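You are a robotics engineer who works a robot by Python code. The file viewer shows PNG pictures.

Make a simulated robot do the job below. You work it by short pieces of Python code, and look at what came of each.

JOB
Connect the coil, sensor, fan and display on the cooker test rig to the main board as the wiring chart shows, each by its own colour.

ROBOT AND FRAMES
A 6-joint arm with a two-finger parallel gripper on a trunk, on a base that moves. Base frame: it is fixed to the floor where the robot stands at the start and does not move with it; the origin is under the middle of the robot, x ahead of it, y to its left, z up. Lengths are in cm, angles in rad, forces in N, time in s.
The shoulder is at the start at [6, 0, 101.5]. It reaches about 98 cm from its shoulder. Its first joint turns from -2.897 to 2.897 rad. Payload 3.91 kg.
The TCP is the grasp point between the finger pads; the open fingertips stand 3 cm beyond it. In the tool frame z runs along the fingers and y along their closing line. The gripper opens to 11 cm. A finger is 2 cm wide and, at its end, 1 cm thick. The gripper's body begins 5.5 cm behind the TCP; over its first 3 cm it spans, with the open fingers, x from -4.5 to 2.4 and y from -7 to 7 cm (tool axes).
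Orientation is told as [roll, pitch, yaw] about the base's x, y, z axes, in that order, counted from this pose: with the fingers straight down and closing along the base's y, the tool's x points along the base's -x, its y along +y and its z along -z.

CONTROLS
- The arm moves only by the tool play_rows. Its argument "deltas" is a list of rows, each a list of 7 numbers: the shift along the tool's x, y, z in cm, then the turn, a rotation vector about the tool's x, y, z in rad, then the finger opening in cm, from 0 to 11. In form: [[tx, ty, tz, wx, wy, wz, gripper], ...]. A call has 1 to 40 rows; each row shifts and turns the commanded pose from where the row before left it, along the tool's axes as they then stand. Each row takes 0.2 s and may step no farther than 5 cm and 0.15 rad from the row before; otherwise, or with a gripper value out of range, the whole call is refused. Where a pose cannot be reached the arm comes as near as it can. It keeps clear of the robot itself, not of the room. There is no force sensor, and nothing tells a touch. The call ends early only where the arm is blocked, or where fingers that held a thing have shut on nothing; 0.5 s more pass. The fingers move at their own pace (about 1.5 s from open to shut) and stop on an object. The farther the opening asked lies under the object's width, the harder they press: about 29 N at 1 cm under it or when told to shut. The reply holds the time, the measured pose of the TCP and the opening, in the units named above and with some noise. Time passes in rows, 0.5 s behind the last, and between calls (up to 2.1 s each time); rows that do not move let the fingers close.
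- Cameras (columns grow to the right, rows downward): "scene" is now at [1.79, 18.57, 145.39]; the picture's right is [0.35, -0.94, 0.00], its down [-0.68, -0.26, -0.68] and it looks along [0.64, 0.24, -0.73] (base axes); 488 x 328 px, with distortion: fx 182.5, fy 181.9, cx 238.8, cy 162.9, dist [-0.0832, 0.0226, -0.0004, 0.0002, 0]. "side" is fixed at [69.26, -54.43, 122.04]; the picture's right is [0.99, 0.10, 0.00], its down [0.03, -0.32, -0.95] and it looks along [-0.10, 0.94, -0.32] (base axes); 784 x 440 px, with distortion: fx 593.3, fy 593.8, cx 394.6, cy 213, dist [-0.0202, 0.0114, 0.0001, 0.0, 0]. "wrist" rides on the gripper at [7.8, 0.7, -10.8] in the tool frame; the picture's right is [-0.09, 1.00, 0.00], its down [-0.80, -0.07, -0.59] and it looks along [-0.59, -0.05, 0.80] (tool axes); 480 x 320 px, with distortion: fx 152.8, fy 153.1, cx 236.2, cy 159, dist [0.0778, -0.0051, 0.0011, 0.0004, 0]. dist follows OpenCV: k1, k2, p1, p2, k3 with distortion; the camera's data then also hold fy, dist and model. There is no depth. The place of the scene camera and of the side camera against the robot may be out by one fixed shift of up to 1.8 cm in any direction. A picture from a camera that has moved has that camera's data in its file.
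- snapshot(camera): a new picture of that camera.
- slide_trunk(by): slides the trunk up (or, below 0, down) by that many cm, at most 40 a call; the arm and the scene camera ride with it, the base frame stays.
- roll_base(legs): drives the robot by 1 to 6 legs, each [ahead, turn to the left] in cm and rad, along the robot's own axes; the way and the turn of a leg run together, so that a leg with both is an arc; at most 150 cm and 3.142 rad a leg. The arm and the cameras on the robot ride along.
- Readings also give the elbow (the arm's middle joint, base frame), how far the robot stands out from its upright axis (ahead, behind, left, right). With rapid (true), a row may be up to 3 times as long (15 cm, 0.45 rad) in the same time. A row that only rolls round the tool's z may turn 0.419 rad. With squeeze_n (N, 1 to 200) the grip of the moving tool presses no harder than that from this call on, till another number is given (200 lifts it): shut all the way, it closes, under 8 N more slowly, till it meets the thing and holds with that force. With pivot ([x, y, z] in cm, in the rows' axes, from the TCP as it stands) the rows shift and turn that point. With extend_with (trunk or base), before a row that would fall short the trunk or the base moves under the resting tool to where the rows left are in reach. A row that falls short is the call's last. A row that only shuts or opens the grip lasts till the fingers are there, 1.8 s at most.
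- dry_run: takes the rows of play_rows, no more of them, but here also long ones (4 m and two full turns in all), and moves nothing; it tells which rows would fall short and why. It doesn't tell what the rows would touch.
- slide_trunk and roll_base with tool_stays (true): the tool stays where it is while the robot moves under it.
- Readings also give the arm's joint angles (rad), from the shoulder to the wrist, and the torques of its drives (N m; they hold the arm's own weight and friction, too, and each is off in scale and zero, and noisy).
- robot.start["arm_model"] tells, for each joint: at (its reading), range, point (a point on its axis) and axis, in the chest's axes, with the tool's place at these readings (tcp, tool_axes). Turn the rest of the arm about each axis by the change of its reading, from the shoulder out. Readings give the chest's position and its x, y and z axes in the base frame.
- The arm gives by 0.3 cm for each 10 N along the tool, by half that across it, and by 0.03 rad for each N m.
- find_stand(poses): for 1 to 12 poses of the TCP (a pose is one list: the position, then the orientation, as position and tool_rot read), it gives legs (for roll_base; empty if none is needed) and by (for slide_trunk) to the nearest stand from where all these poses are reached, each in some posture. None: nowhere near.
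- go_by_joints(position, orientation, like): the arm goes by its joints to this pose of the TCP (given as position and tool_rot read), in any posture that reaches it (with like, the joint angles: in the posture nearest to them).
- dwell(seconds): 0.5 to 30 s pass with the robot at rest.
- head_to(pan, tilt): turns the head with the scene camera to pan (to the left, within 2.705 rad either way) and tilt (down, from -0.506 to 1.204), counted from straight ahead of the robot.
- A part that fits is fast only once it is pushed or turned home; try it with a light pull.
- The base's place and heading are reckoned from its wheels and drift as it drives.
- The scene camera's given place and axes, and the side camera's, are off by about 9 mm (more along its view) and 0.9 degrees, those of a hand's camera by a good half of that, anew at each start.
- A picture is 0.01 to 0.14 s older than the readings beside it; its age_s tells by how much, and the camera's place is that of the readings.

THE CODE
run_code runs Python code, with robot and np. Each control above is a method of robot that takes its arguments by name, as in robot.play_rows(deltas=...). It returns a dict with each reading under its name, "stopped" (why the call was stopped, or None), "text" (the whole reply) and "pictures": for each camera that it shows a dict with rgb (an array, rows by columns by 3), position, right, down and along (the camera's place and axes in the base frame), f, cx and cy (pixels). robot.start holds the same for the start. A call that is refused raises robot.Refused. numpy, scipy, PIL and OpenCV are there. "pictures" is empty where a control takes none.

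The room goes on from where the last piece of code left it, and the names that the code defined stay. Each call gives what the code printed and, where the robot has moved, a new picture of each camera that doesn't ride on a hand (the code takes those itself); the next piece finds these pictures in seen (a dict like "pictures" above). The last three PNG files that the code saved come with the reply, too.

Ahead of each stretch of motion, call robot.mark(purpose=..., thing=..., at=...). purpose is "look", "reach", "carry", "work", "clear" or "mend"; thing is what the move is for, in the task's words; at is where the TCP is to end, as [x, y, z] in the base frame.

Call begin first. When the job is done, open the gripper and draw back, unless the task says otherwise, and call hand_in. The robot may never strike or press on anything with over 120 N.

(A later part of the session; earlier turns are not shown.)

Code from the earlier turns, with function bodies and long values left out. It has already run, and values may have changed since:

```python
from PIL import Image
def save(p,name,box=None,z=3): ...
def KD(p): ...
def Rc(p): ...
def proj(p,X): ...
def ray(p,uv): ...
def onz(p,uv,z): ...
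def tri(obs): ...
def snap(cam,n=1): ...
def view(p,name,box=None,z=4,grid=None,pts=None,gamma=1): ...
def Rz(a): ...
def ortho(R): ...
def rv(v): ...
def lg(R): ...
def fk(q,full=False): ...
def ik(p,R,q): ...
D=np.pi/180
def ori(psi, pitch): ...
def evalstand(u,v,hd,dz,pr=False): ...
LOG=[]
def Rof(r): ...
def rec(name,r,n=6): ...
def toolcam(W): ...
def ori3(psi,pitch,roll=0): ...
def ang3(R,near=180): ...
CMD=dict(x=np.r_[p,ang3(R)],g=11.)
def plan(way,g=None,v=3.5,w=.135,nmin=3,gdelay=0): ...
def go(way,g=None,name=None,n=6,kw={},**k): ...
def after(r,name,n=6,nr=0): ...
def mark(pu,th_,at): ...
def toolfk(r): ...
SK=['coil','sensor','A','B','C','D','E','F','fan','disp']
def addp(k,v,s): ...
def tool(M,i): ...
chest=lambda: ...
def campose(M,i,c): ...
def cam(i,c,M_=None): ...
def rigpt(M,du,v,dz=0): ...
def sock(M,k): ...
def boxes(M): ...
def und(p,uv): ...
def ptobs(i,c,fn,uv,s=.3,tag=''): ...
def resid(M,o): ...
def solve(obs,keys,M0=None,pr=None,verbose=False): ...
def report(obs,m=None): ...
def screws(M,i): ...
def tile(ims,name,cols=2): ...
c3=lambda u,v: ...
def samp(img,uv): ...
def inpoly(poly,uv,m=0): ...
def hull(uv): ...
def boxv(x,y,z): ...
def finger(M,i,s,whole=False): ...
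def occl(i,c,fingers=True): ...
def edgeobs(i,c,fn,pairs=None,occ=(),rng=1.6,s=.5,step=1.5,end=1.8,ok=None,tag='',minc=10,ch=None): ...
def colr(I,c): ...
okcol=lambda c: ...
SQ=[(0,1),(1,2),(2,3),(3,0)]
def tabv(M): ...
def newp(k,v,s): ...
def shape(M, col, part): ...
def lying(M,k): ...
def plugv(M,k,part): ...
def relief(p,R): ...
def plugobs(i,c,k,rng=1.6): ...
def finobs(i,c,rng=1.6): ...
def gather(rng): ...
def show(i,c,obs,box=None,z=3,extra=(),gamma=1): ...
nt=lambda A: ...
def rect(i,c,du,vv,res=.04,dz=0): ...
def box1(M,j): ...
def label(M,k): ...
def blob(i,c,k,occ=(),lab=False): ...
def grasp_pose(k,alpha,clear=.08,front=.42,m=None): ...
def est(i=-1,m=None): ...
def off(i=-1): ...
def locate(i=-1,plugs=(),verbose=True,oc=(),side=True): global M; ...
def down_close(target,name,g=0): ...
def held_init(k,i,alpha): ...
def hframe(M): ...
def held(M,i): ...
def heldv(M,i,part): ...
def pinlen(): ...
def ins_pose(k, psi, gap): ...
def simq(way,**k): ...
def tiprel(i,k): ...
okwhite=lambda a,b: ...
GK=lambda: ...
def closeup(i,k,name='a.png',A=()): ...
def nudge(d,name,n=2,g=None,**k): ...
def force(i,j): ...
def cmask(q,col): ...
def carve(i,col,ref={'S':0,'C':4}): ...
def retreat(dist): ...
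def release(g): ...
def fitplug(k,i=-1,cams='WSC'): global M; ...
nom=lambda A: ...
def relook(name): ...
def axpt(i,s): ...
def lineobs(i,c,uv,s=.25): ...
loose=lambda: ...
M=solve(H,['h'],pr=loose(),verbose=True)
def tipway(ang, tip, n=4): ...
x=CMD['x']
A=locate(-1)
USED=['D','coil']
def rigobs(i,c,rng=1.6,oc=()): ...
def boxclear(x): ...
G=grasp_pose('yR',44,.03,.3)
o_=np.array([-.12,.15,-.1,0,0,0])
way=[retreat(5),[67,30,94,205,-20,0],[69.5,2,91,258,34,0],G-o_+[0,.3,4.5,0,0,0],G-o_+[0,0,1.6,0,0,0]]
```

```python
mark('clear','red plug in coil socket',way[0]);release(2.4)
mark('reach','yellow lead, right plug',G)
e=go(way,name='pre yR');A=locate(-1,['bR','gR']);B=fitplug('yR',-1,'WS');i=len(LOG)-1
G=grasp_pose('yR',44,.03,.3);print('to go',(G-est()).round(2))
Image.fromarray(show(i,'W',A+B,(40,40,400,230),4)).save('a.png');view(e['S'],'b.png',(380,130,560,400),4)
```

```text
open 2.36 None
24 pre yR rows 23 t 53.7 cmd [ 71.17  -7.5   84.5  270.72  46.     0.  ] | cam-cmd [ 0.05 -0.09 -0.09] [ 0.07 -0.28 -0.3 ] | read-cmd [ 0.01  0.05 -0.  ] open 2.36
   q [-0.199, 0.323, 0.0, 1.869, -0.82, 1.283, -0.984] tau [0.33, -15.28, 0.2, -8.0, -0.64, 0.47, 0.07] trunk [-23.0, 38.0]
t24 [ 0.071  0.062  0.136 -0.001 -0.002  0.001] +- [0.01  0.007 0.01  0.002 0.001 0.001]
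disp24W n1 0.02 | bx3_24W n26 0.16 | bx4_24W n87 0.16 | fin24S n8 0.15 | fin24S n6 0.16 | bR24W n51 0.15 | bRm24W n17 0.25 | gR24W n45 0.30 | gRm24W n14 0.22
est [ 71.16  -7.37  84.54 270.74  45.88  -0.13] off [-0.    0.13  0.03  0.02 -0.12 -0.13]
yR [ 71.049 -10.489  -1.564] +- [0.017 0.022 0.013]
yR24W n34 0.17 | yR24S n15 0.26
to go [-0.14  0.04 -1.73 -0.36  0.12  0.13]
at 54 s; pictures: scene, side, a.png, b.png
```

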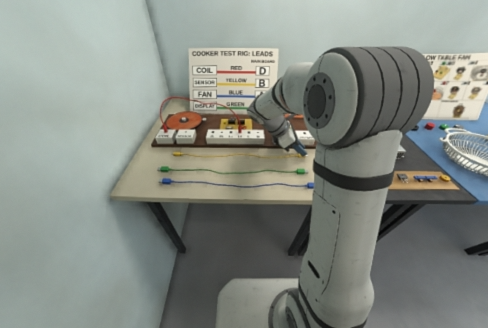

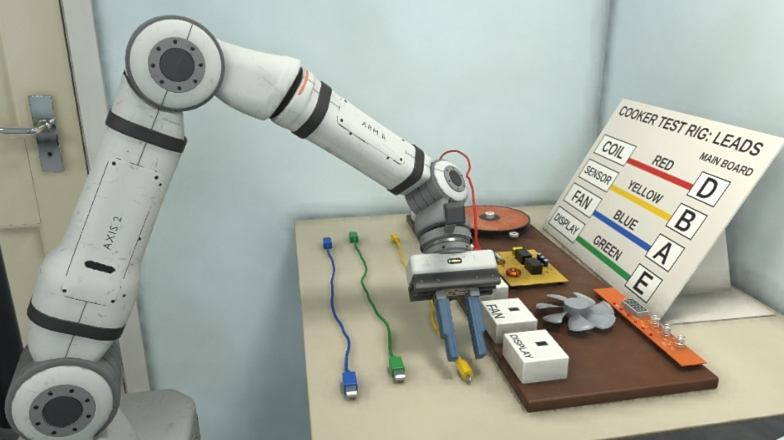

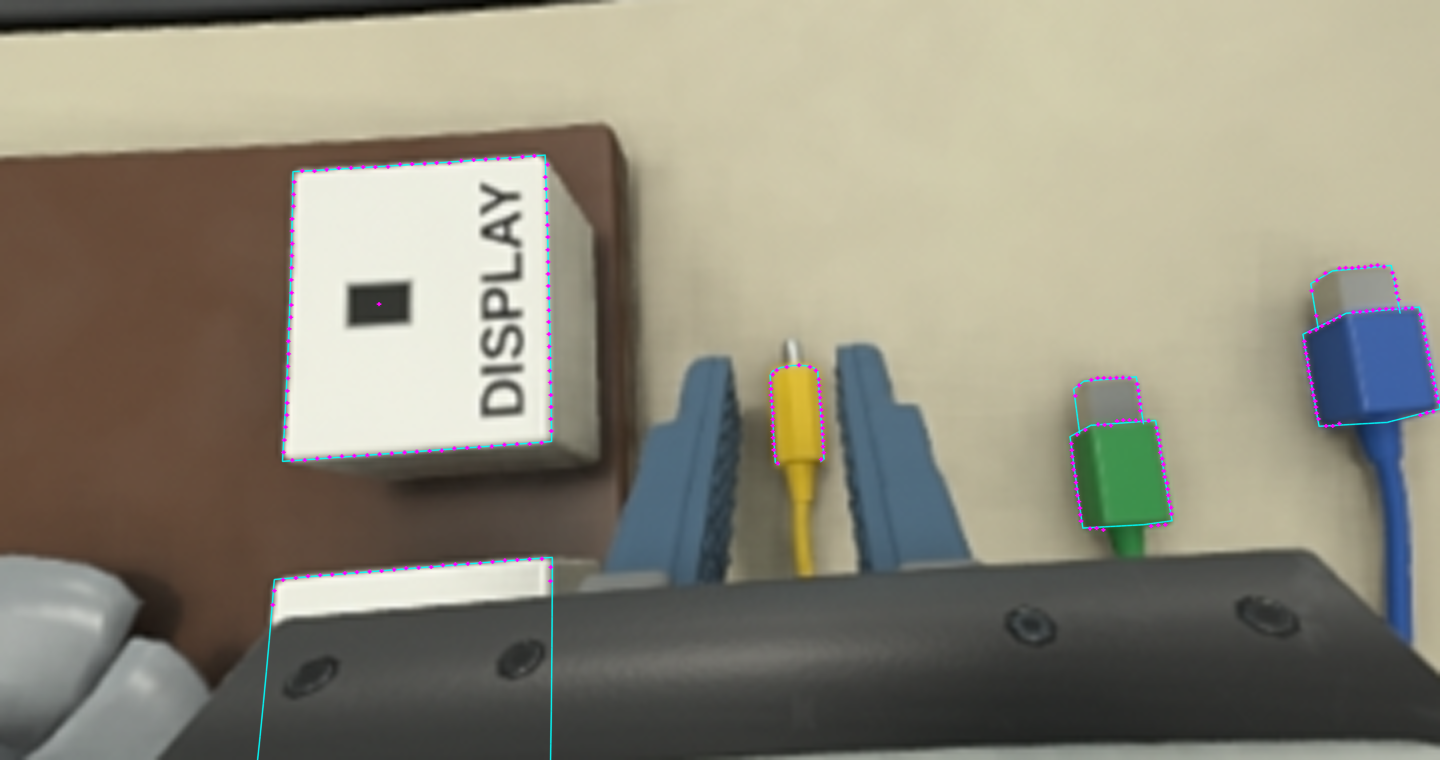

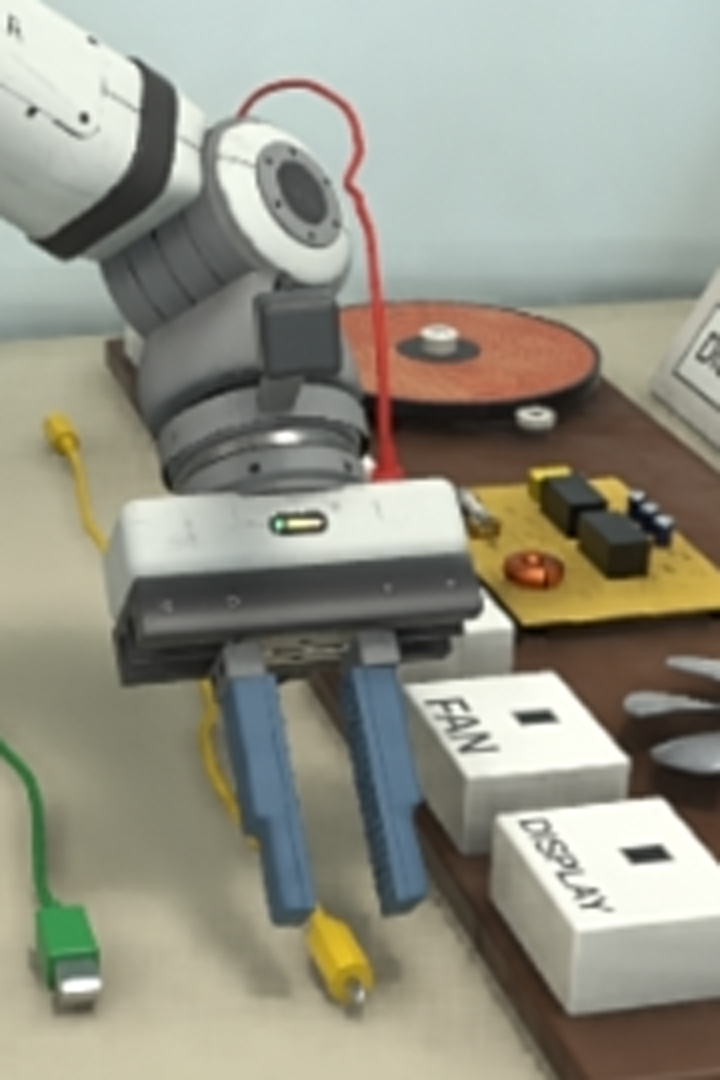

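```python
def down_close(target,name,gpre=None):
    rows,P=plan([target],gpre,nmin=3,v=2);rows+=[[0]*6+[rows[-1][6]],[0]*7]
    r=robot.play_rows(deltas=rows);CMD['x']=P[-1].copy();CMD['g']=0
    if r['stopped']: print(r['text'])
    return after(r,name,6,len(rows))
d=G-est();d[4:]=0
e=down_close(CMD['x']+d,'grip yR',1.9);A=locate(-1,['bR','gR']);i=len(LOG)-1;print((G-est()).round(2),force(-1,-2))
held_init('yR',i,44)
Image.fromarray(show(i,'W',A,(180,95,300,195),10,[heldv(M,i,0),heldv(M,i,1)])).save('a.png');view(e['S'],'b.png',(420,290,530,400),9)
```

```text
25 grip yR rows 5 t 55.0 cmd [ 71.03  -7.47  82.77 270.36  46.     0.  ] | cam-cmd [-0.05 -0.01 -0.08] [-0.1  -0.01  0.29] | read-cmd [0.12 0.18 0.1 ] open 1.26
   q [-0.204, 0.344, 0.0, 1.892, -0.833, 1.258, -0.937] tau [-0.42, -14.07, 0.16, -5.4, 0.17, 0.49, 0.07] trunk [-23.0, 38.0]
t25 [ 0.08  -0.01   0.022 -0.001 -0.003 -0.   ] +- [0.008 0.005 0.007 0.002 0.001 0.001]
disp25W n1 0.06 | bx3_25W n36 0.16 | bx4_25W n98 0.16 | fin25S n8 0.28 | fin25S n5 0.34 | bR25W n66 0.21 | bRm25W n21 0.30 | gR25W n54 0.26 | gRm25W n16 0.26
est [ 71.07  -7.3   82.74 270.36  46.13   0.31] off [ 0.04  0.17 -0.03  0.    0.13  0.31]
[-0.05 -0.04  0.06  0.02 -0.13 -0.31] [ 2.7 -1.1  3.2]
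h [0.678 0.    3.776 0.768 0.   ]
at 55 s; pictures: scene, side, a.png, b.png
```

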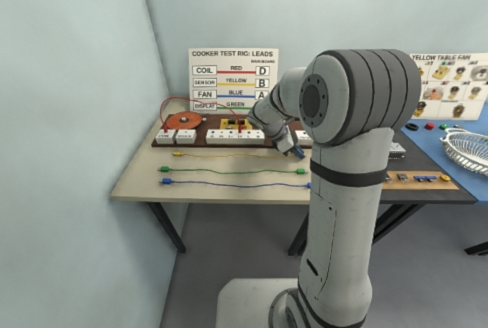

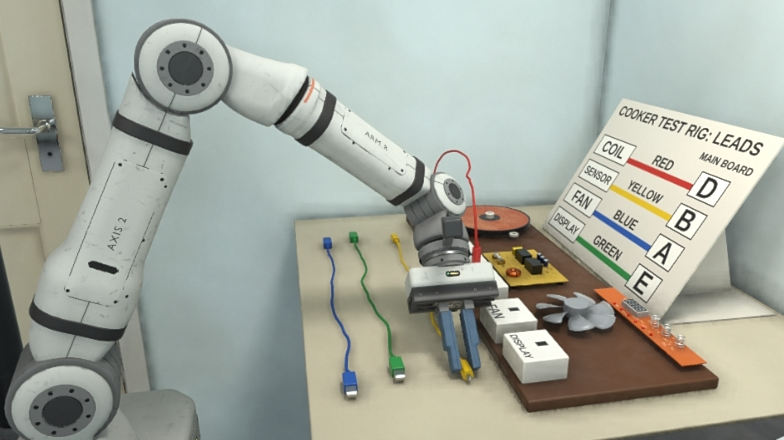

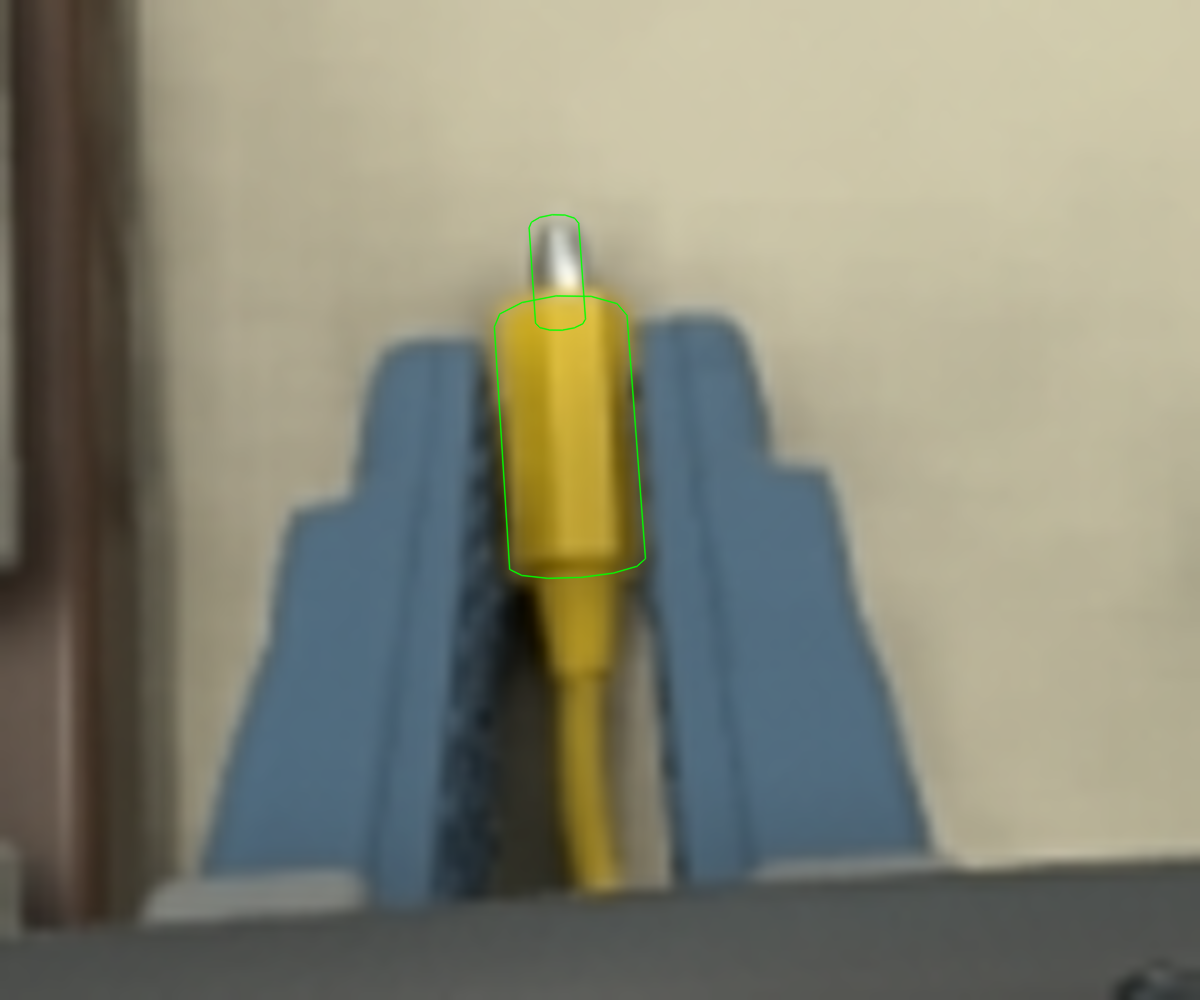

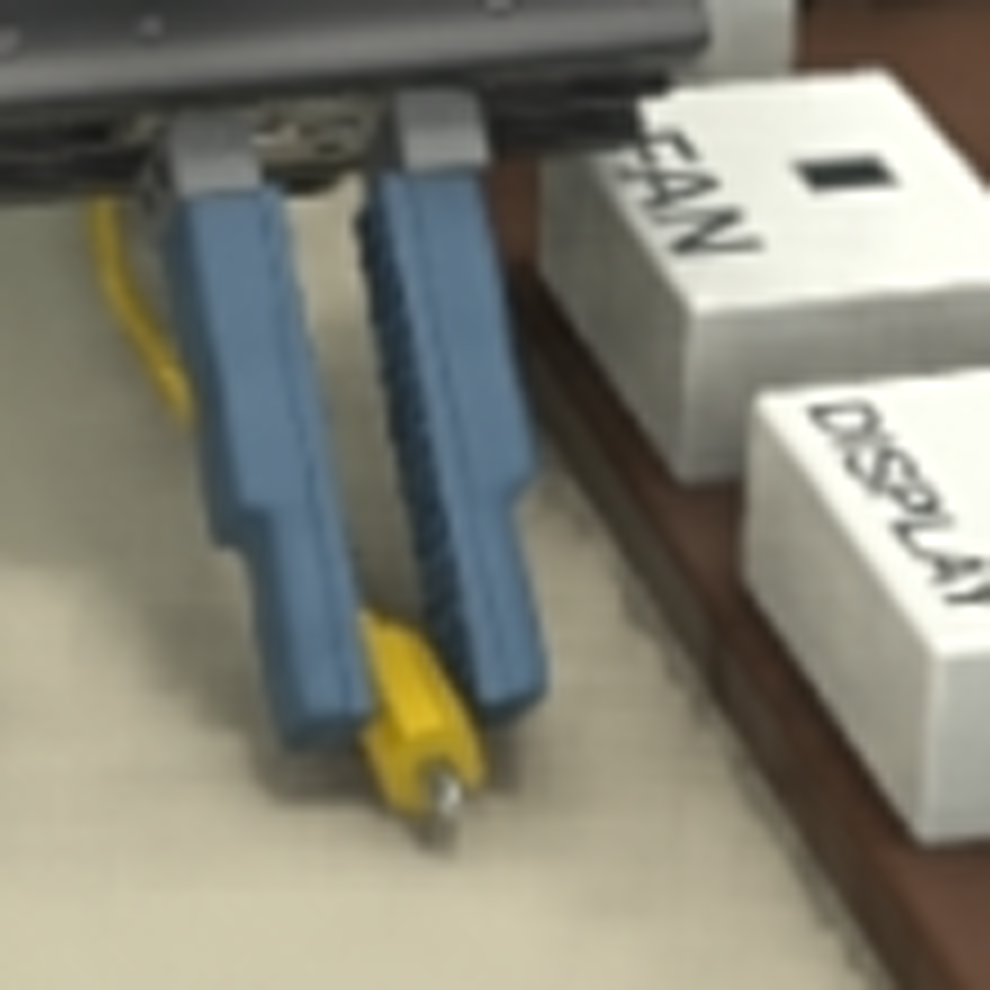

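```python
T=ins_pose('B',200,.6);print(T.round(2))
o_=np.array([-.25,.05,0,0,0,0]);x=CMD['x']
way=[[x[0]-.3,x[1]+.2,x[2]+3.5,x[3],44,0],[70,4,91.5,250,-12,0],T+[-4,-2,1.3,4,2,0]-o_,T+[-.5,-.2,.8,0,0,0]-o_,T-o_]
P=simq(way)
mark('carry','yellow lead plug to main board socket B',ins_pose('B',200,-1))
```

```text
[ 77.41  20.17  89.36 200.   -44.     0.  ]
rows 19 margin 0.56 min|q6| 0.29 max dq 0.42 max v 25.1 max u 81.1 min z 81.35 min z over rig 86.29 end q [-0.41  0.18  0.    1.91 -0.19  0.29  0.24]
at 55 s; pictures: none, as the robot has not moved
```

```python
T=ins_pose('B',180,.6);print(T.round(2))
for mid in ([70,5,91.5,235,0,0],[70,6,91.5,220,0,0],[70,6,91.5,210,5,0]):
    way=[[x[0]-.3,x[1]+.2,x[2]+3.5,x[3],44,0],mid,T+[-4,-1.5,1.5,1,6,0]-o_,T+[-.5,-.1,.8,0,0,0]-o_,T-o_];P=simq(way)
```

```text
[ 77.28  20.9   89.36 180.   -44.     0.  ]
rows 20 margin 0.6 min|q6| 0.52 max dq 0.32 max v 27.0 max u 80.3 min z 81.36 min z over rig 86.3 end q [-0.53  0.22  0.    1.86 -0.81  0.52  1.15]
rows 20 margin 0.54 min|q6| 0.52 max dq 0.31 max v 27.0 max u 80.3 min z 81.34 min z over rig 86.29 end q [-0.53  0.22  0.    1.86 -0.81  0.52  1.15]
rows 21 margin 0.47 min|q6| 0.52 max dq 0.28 max v 27.0 max u 80.5 min z 81.29 min z over rig 86.25 end q [-0.53  0.22  0.    1.86 -0.81  0.52  1.15]
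at 55 s; pictures: none, as the robot has not moved
```

```python
way[1]=[70,5,91.5,232,0,0]
mark('carry','yellow lead plug to main board socket B',ins_pose('B',180,-1))
e=go(way,name='over B');A=locate(-1);print(tiprel(-1,'B'));closeup(-1,'B');Image.fromarray(show(len(LOG)-1,'W',A,(0,0,480,260),3)).save('b.png')
```

```text
26 over B rows 20 t 59.6 cmd [ 77.53  20.85  89.36 180.   -44.     0.  ] | cam-cmd [-0.03 -0.21 -0.2 ] [-0.13 -0.05 -0.02] | read-cmd [-0.2  -0.01 -0.11] open 1.25
   q [-0.531, 0.211, 0.0, 1.869, -0.822, 0.522, 1.168] tau [0.45, -14.97, 0.28, -8.89, -0.27, -0.24, -0.04] trunk [-23.0, 38.0]
t26 [ 0.037 -0.    -0.058 -0.     0.001 -0.   ] +- [0.012 0.014 0.007 0.001 0.002 0.001]
sensor26W n1 0.10 | A26W n1 0.26 | B26W n1 0.46 | E26W n1 0.05 | F26W n1 0.04 | bx0_26W n18 0.19 | bx1_26W n73 0.28 | bx2_26W n81 0.32 | bx3_26W n31 0.15 | fin26S n10 0.23 | fin26S n8 0.88
est [ 77.26  20.87  89.2  179.82 -43.98   0.03] off [-0.28  0.02 -0.15 -0.18  0.02  0.03]
(array([-0.02766801, -0.04033305,  0.44760499]), array([-0.00033556, -0.00046933, -0.99999983]))
at 60 s; pictures: scene, side, a.png, b.png
```

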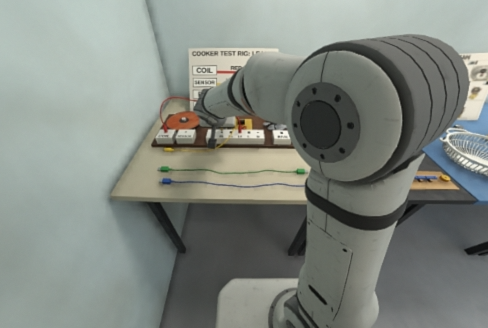

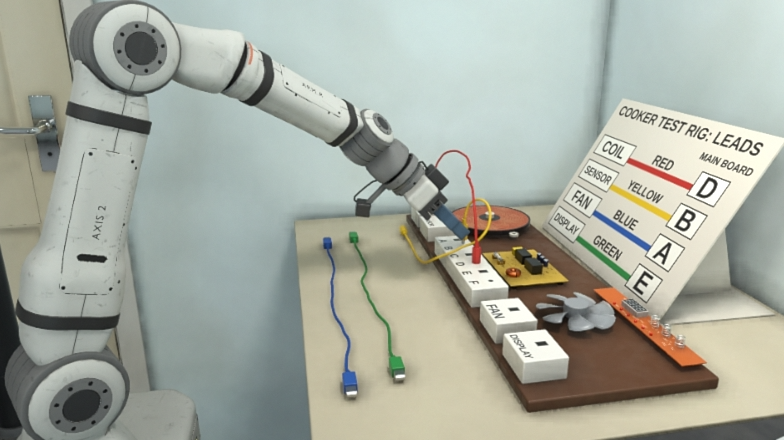

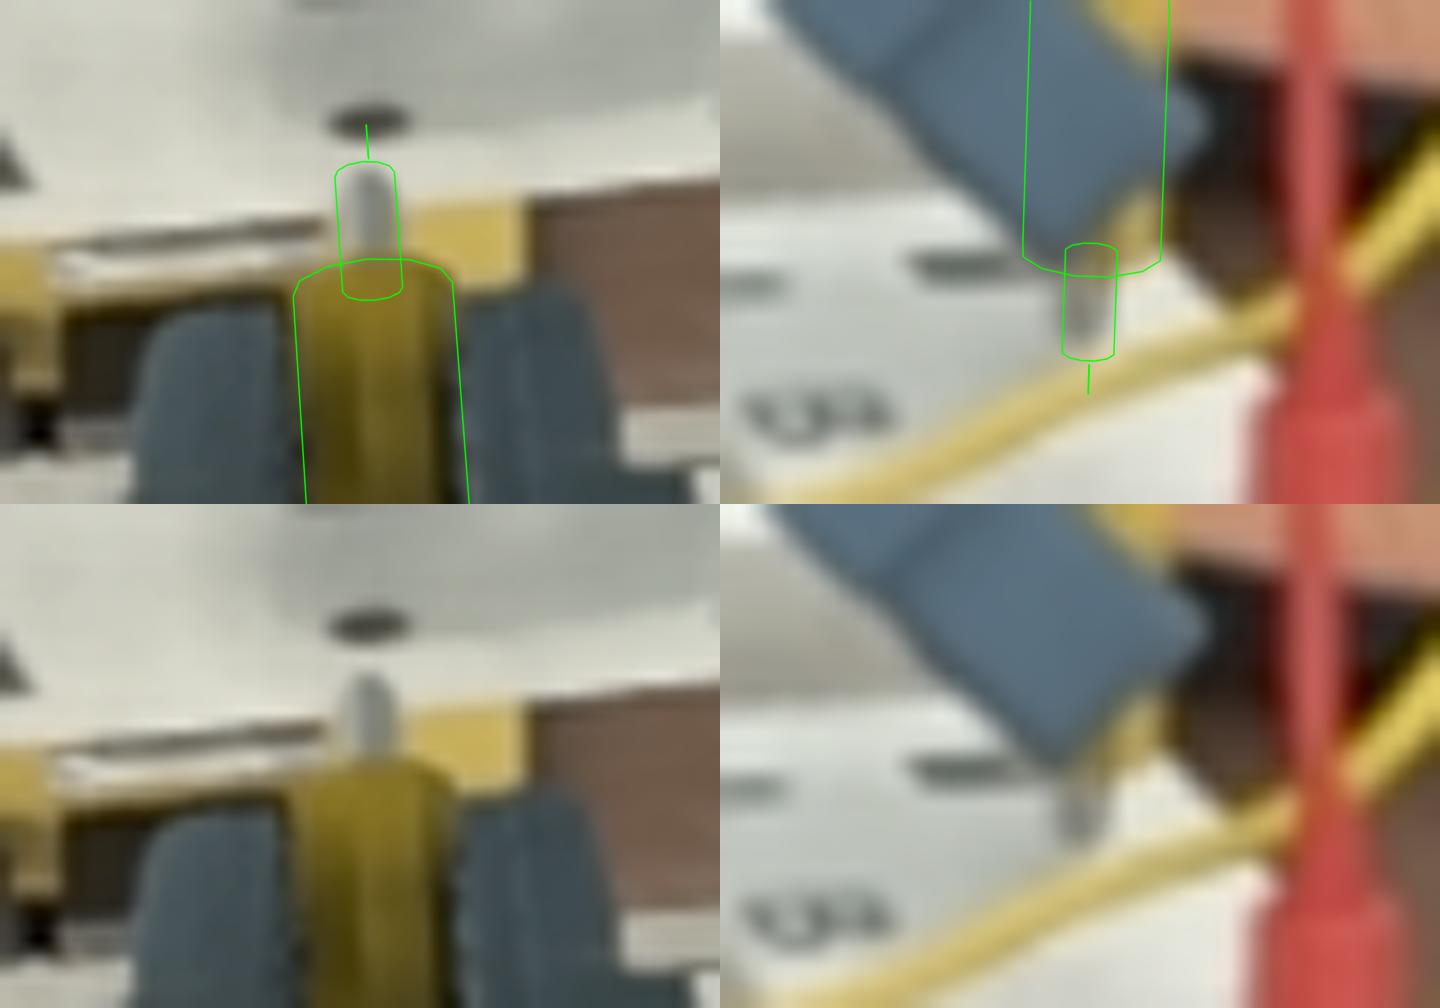

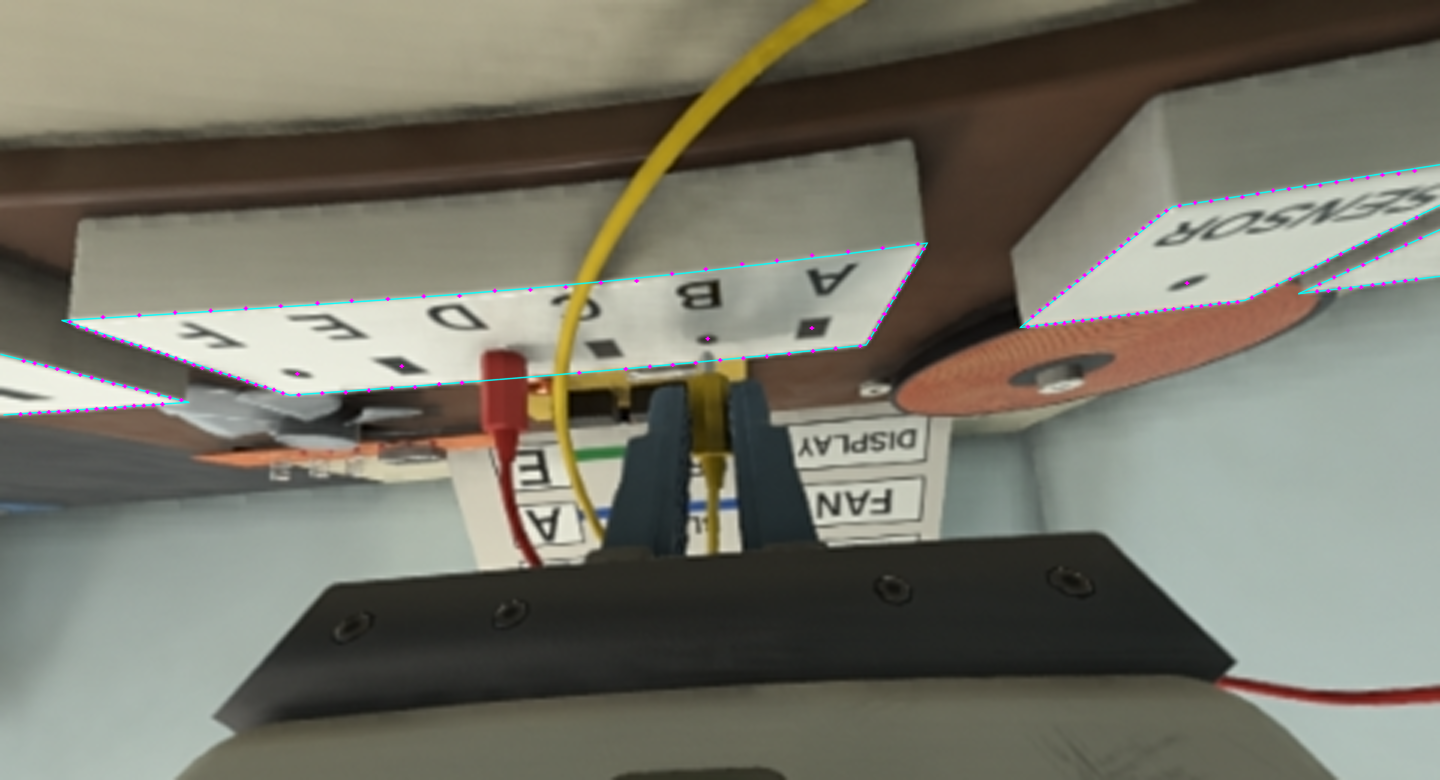

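```python
e=relook('over B 2');A=locate(-1);print(tiprel(-1,'B'))
view(e['S'],'a.png',(380,170,510,280),10,10);view(e['C'],'b.png',(145,105,255,175),12,10);closeup(-1,'B','c.png')
```

```text
t27 [ 0.036  0.    -0.058 -0.     0.001 -0.   ] +- [0.012 0.014 0.007 0.001 0.002 0.001]
sensor27W n1 0.10 | A27W n1 0.26 | B27W n1 0.45 | E27W n1 0.05 | F27W n1 0.04 | bx0_27W n18 0.19 | bx1_27W n73 0.29 | bx2_27W n81 0.32 | bx3_27W n31 0.15 | fin27S n9 0.14 | fin27S n8 0.88
est [ 77.26  20.87  89.2  179.82 -43.99   0.03] off [-0.28  0.02 -0.15 -0.18  0.01  0.03]
(array([-0.02803015, -0.04006382,  0.44758805]), array([-0.00017847, -0.00048131, -0.99999987]))
at 60 s; pictures: a.png, b.png, c.png
```

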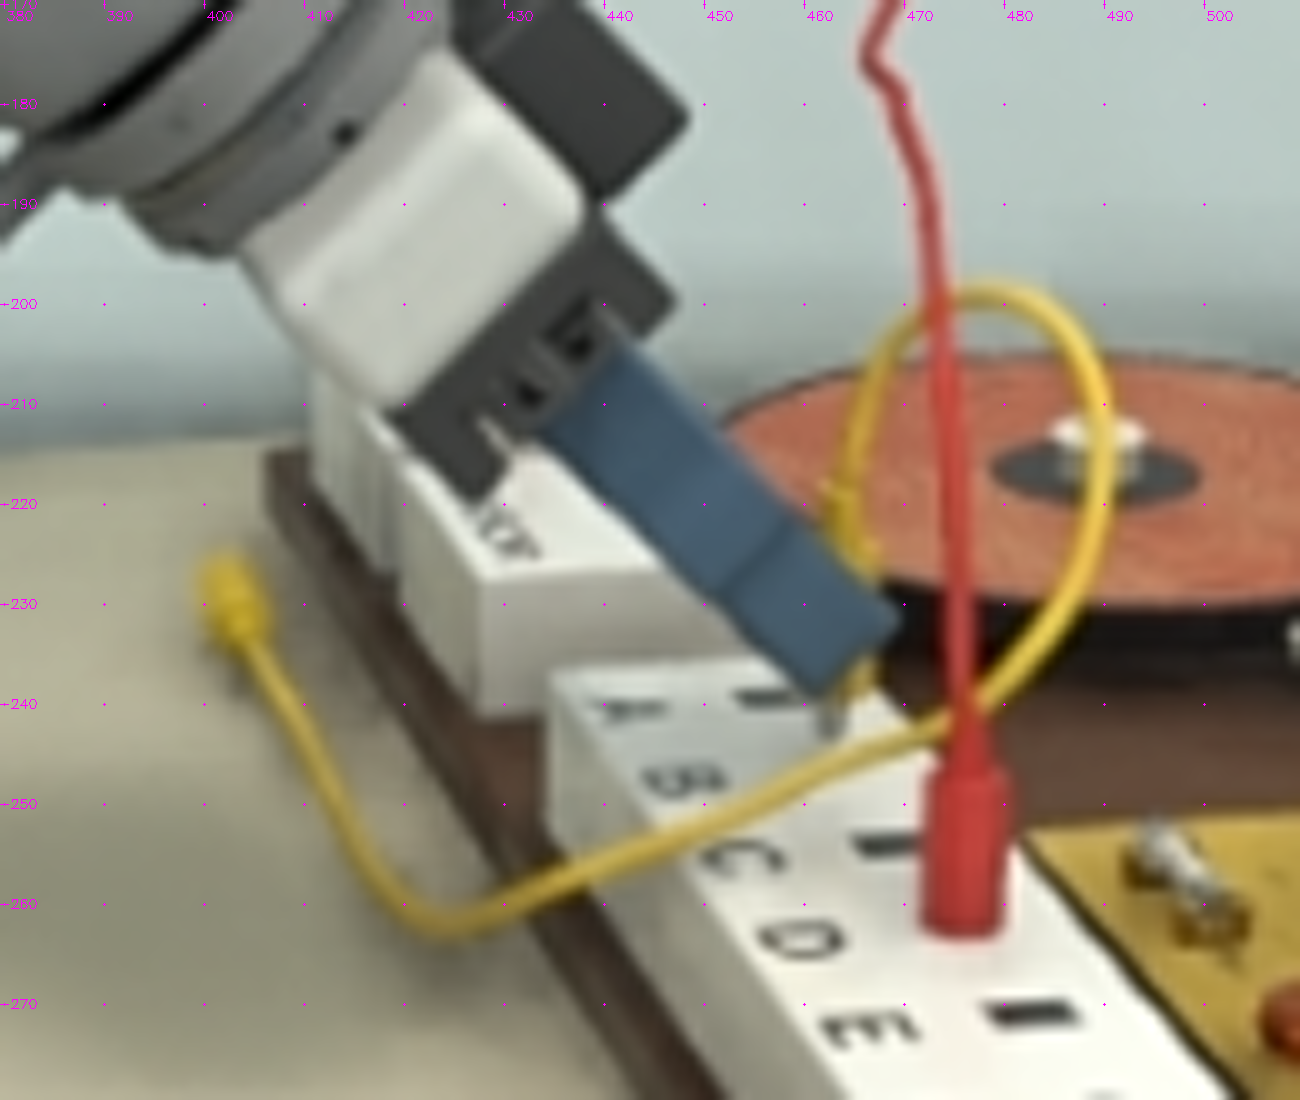

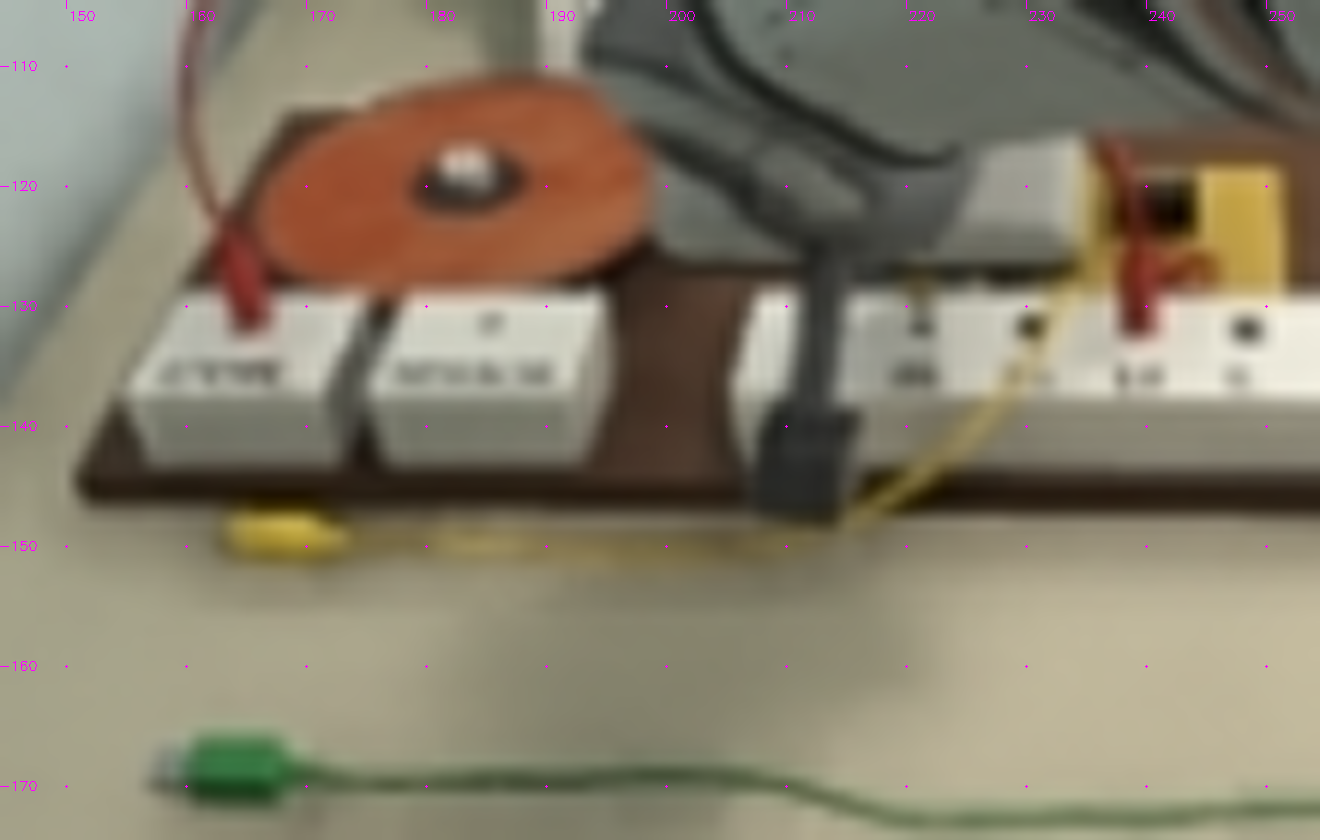

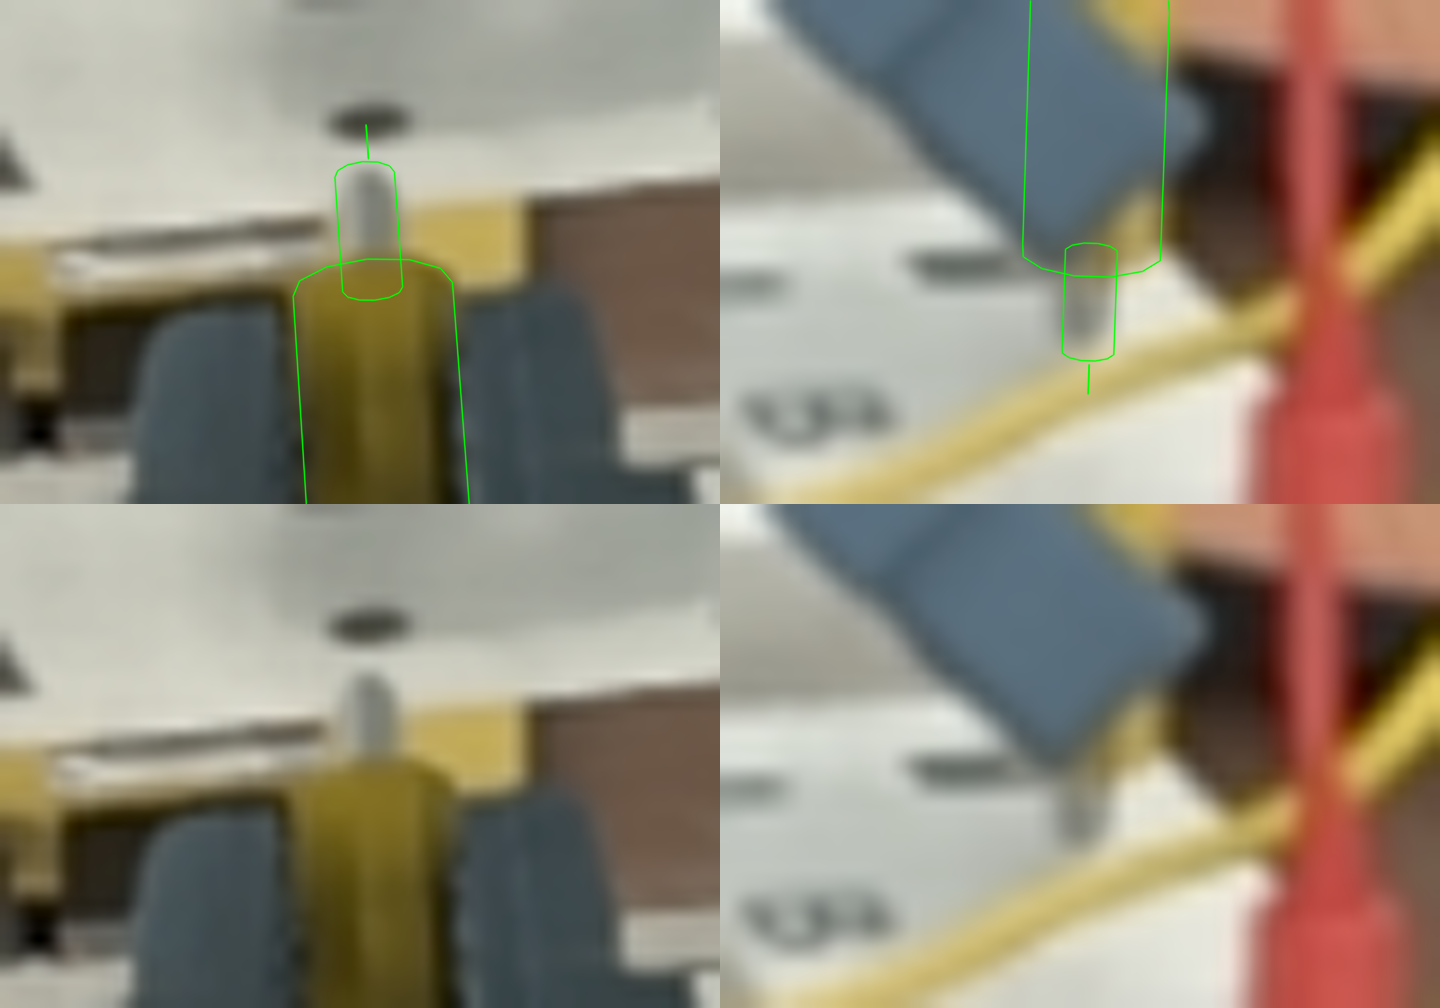

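```python
h,Rh=hframe(M);M['h'][:3]+=.06*Rh[:,2];d,ax=tiprel(-1,'B');print(d);x=CMD['x'];i0=len(LOG)-1
mark('work','press yellow plug home in socket B',ins_pose('B',180,-1))
c=np.r_[-d[0],-d[1]+.02,0,0,0,0]
e=go([x+c+[0,0,-.2,0,0,0],x+c+[0,0,-1.05,0,0,0]],name='start B',v=.4);A=locate(-1);print(tiprel(-1,'B'),force(-1,i0));closeup(-1,'B')
```

```text
[-0.08802986 -0.03987617  0.44759867]
28 start B rows 5 t 60.7 cmd [ 77.62  20.91  88.31 180.   -44.     0.  ] | cam-cmd [-0.18 -0.15  0.1 ] [-0.18 -0.39  0.1 ] | read-cmd [-0.27  0.03  0.13] open 1.25
   q [-0.532, 0.223, 0.0, 1.878, -0.862, 0.51, 1.213] tau [-1.68, -11.68, -0.18, -7.13, 0.08, -0.56, -0.04] trunk [-23.0, 38.0]
t28 [-0.047  0.031 -0.02  -0.002  0.003  0.001] +- [0.011 0.014 0.006 0.    0.002 0.001]
sensor28W n1 0.07 | A28W n1 0.25 | E28W n1 0.11 | F28W n1 0.11 | bx0_28W n16 0.16 | bx1_28W n70 0.29 | bx2_28W n76 0.31 | bx3_28W n32 0.23 | fin28S n8 0.18 | fin28S n5 0.76
est [ 77.34  20.95  88.45 179.7  -44.13   0.17] off [-0.28  0.03  0.15 -0.3  -0.13  0.17]
(array([ 0.00798256,  0.01935757, -0.30012676]), array([ 0.00225057, -0.00305878, -0.99999279])) [-0.1 -3.1  5. ]
at 61 s; pictures: scene, side, a.png
```

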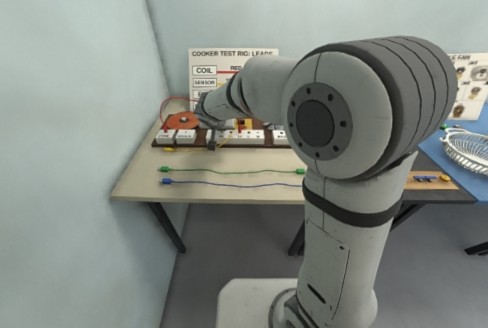

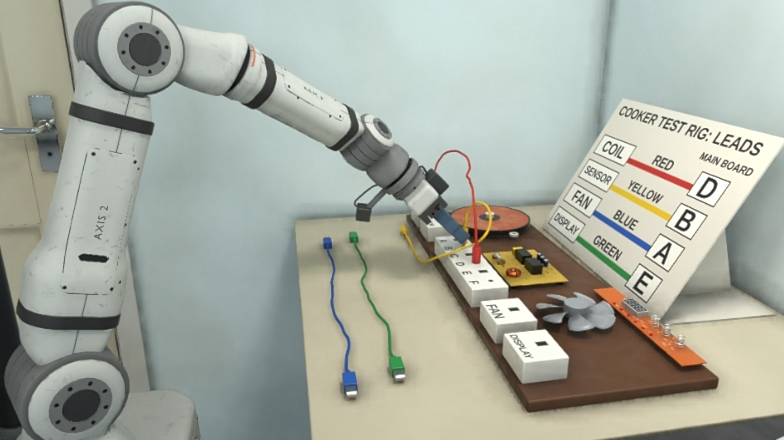

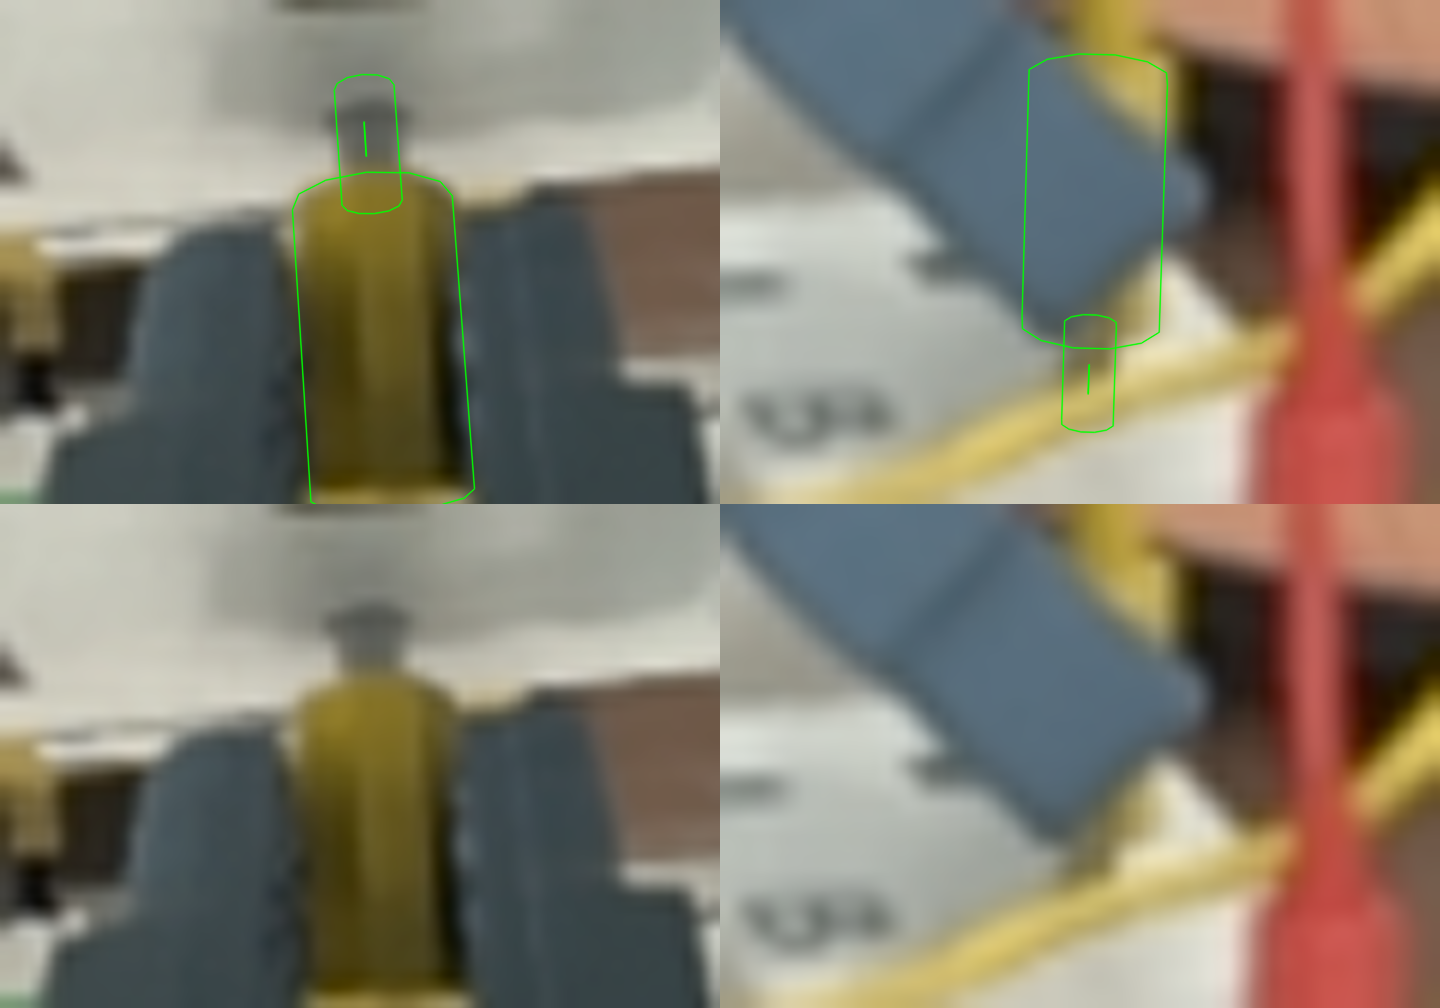

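```python
e=nudge([0,0,-1.25],'press B',n=5);A=locate(-1);print(tiprel(-1,'B'),force(-1,i0));closeup(-1,'B')
```

```text
29 press B rows 5 t 62.0 cmd [ 77.62  20.91  87.06 180.   -44.     0.  ] | cam-cmd [-0.2  -0.2   0.64] [-0.23 -0.92  0.08] | read-cmd [-0.24 -0.04  0.64] open 1.25
   q [-0.534, 0.232, 0.0, 1.895, -0.918, 0.492, 1.271] tau [-2.31, -6.57, -0.17, -2.09, 1.07, -0.29, -0.01] trunk [-23.0, 38.0]
t29 [-0.107 -0.018  0.075  0.001  0.003  0.   ] +- [0.012 0.014 0.007 0.    0.002 0.001]
sensor29W n1 0.07 | A29W n1 0.21 | E29W n1 0.15 | bx0_29W n15 0.15 | bx1_29W n71 0.29 | bx2_29W n71 0.32 | bx3_29W n31 0.23 | fin29S n8 0.16 | fin29S n4 1.04
est [ 77.31  20.94  87.69 179.72 -44.67   0.12] off [-0.31  0.03  0.63 -0.28 -0.67  0.12]
(array([ 0.01321099,  0.01620686, -1.04087252]), array([ 0.01164006, -0.00212729, -0.99992999])) [ 2.6 -3.7 14. ]
at 62 s; pictures: scene, side, a.png
```

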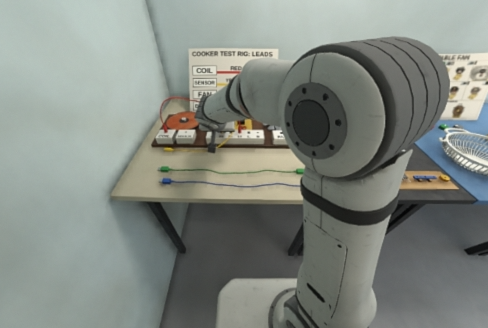

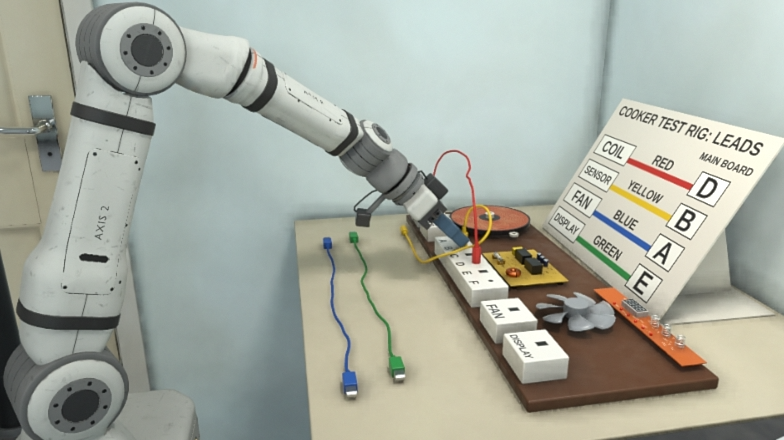

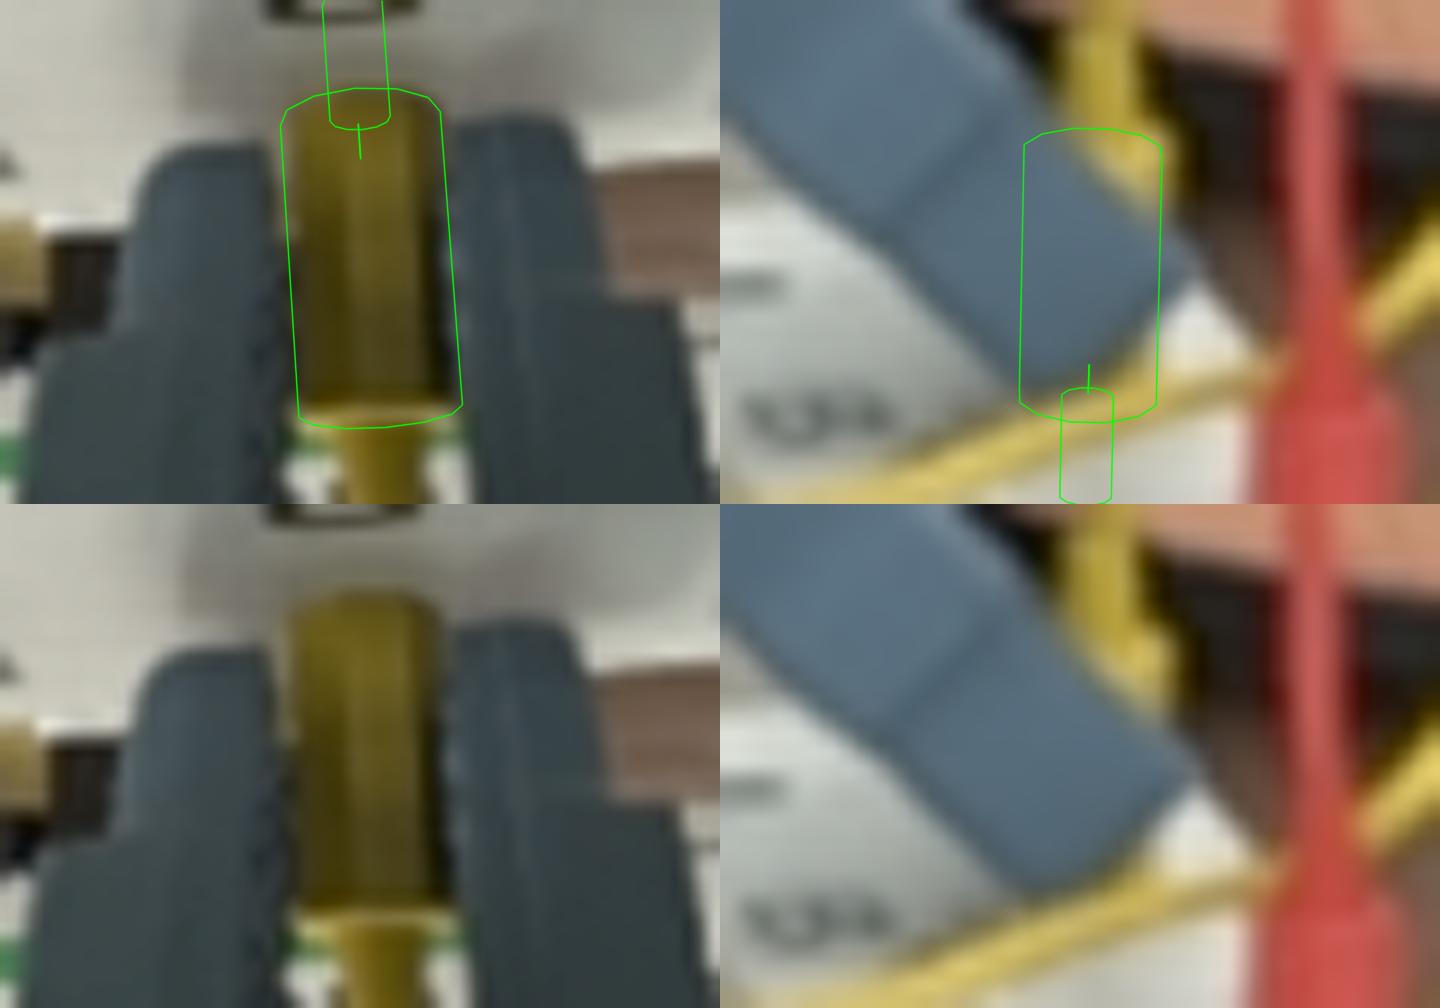

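```python
mark('work','light pull on yellow plug in socket B',est())
x=CMD['x'];e=go([x+[0,0,-.17,0,0,0],x+[0,0,.98,0,0,0]],name='pull B',v=.6);USED.append('B');A=locate(-1);print(tiprel(-1,'B'),force(-1,i0));closeup(-1,'B')
X,_=tri([(cam(27,'S'),(402.8,229.7)),(cam(27,'C'),(167.3,148.9))]);print(X,_)
newp('yL2',[X[0],X[1]+1.25,88*D],[.5,.5,.15]);B=fitplug('yL2',-1,'SC');i=len(LOG)-1
tile([show(i,'S',B,(385,215,425,245),16,[plugv(M,'yL2',0)]),show(i,'C',B,(150,135,190,165),16,[plugv(M,'yL2',0)])],'b.png')
print([(a,boxclear(grasp_pose('yL2',a,.03,.3))) for a in(40,42,43,44,46)])
print('board edge',onz(cam(13,'W'),[(100+730/4,40+93/4),(100+1015/4,40+548/4)],79.97))
```

```text
30 pull B rows 4 t 63.1 cmd [ 77.62  20.91  88.04 180.   -44.     0.  ] | cam-cmd [-0.22 -0.17 -0.19] [-0.17  0.28  0.07] | read-cmd [-0.18 -0.05 -0.26] open 1.25
   q [-0.529, 0.23, 0.0, 1.881, -0.85, 0.503, 1.201] tau [-0.04, -17.57, 0.12, -12.98, -1.0, -0.8, 0.08] trunk [-23.0, 38.0]
t30 [-0.02   0.007 -0.144  0.002  0.     0.001] +- [0.01  0.014 0.006 0.    0.002 0.001]
sensor30W n1 0.07 | A30W n1 0.21 | E30W n1 0.14 | F30W n1 0.08 | bx0_30W n16 0.14 | bx1_30W n71 0.28 | bx2_30W n73 0.28 | bx3_30W n30 0.18 | fin30S n7 0.19 | fin30S n4 0.98
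est [ 77.37  20.92  87.74 179.91 -43.65   0.  ] off [-0.25  0.01 -0.3  -0.09  0.35  0.  ]
(array([-0.00233486,  0.01174915, -1.0302597 ]), array([-0.00608362, -0.00004918, -0.99998149])) [-3.2 -1.1 -5.2]
[72.90583692 41.44846997 80.78602731] [array([ 0.2, -0.3]), array([0. , 0.2])]
yL2 [73.094 42.528  1.537] +- [0.076 0.123 0.075]
yL230S n4 0.17 | yL230C n4 0.24
[(40, np.float64(0.0)), (42, np.float64(0.08)), (43, np.float64(0.21)), (44, np.float64(0.33)), (46, np.float64(0.58))]
board edge [[75.17816277 49.16919856 79.97      ]
 [75.06294719 31.6175255  79.97      ]]
at 63 s; pictures: scene, side, a.png, b.png
```

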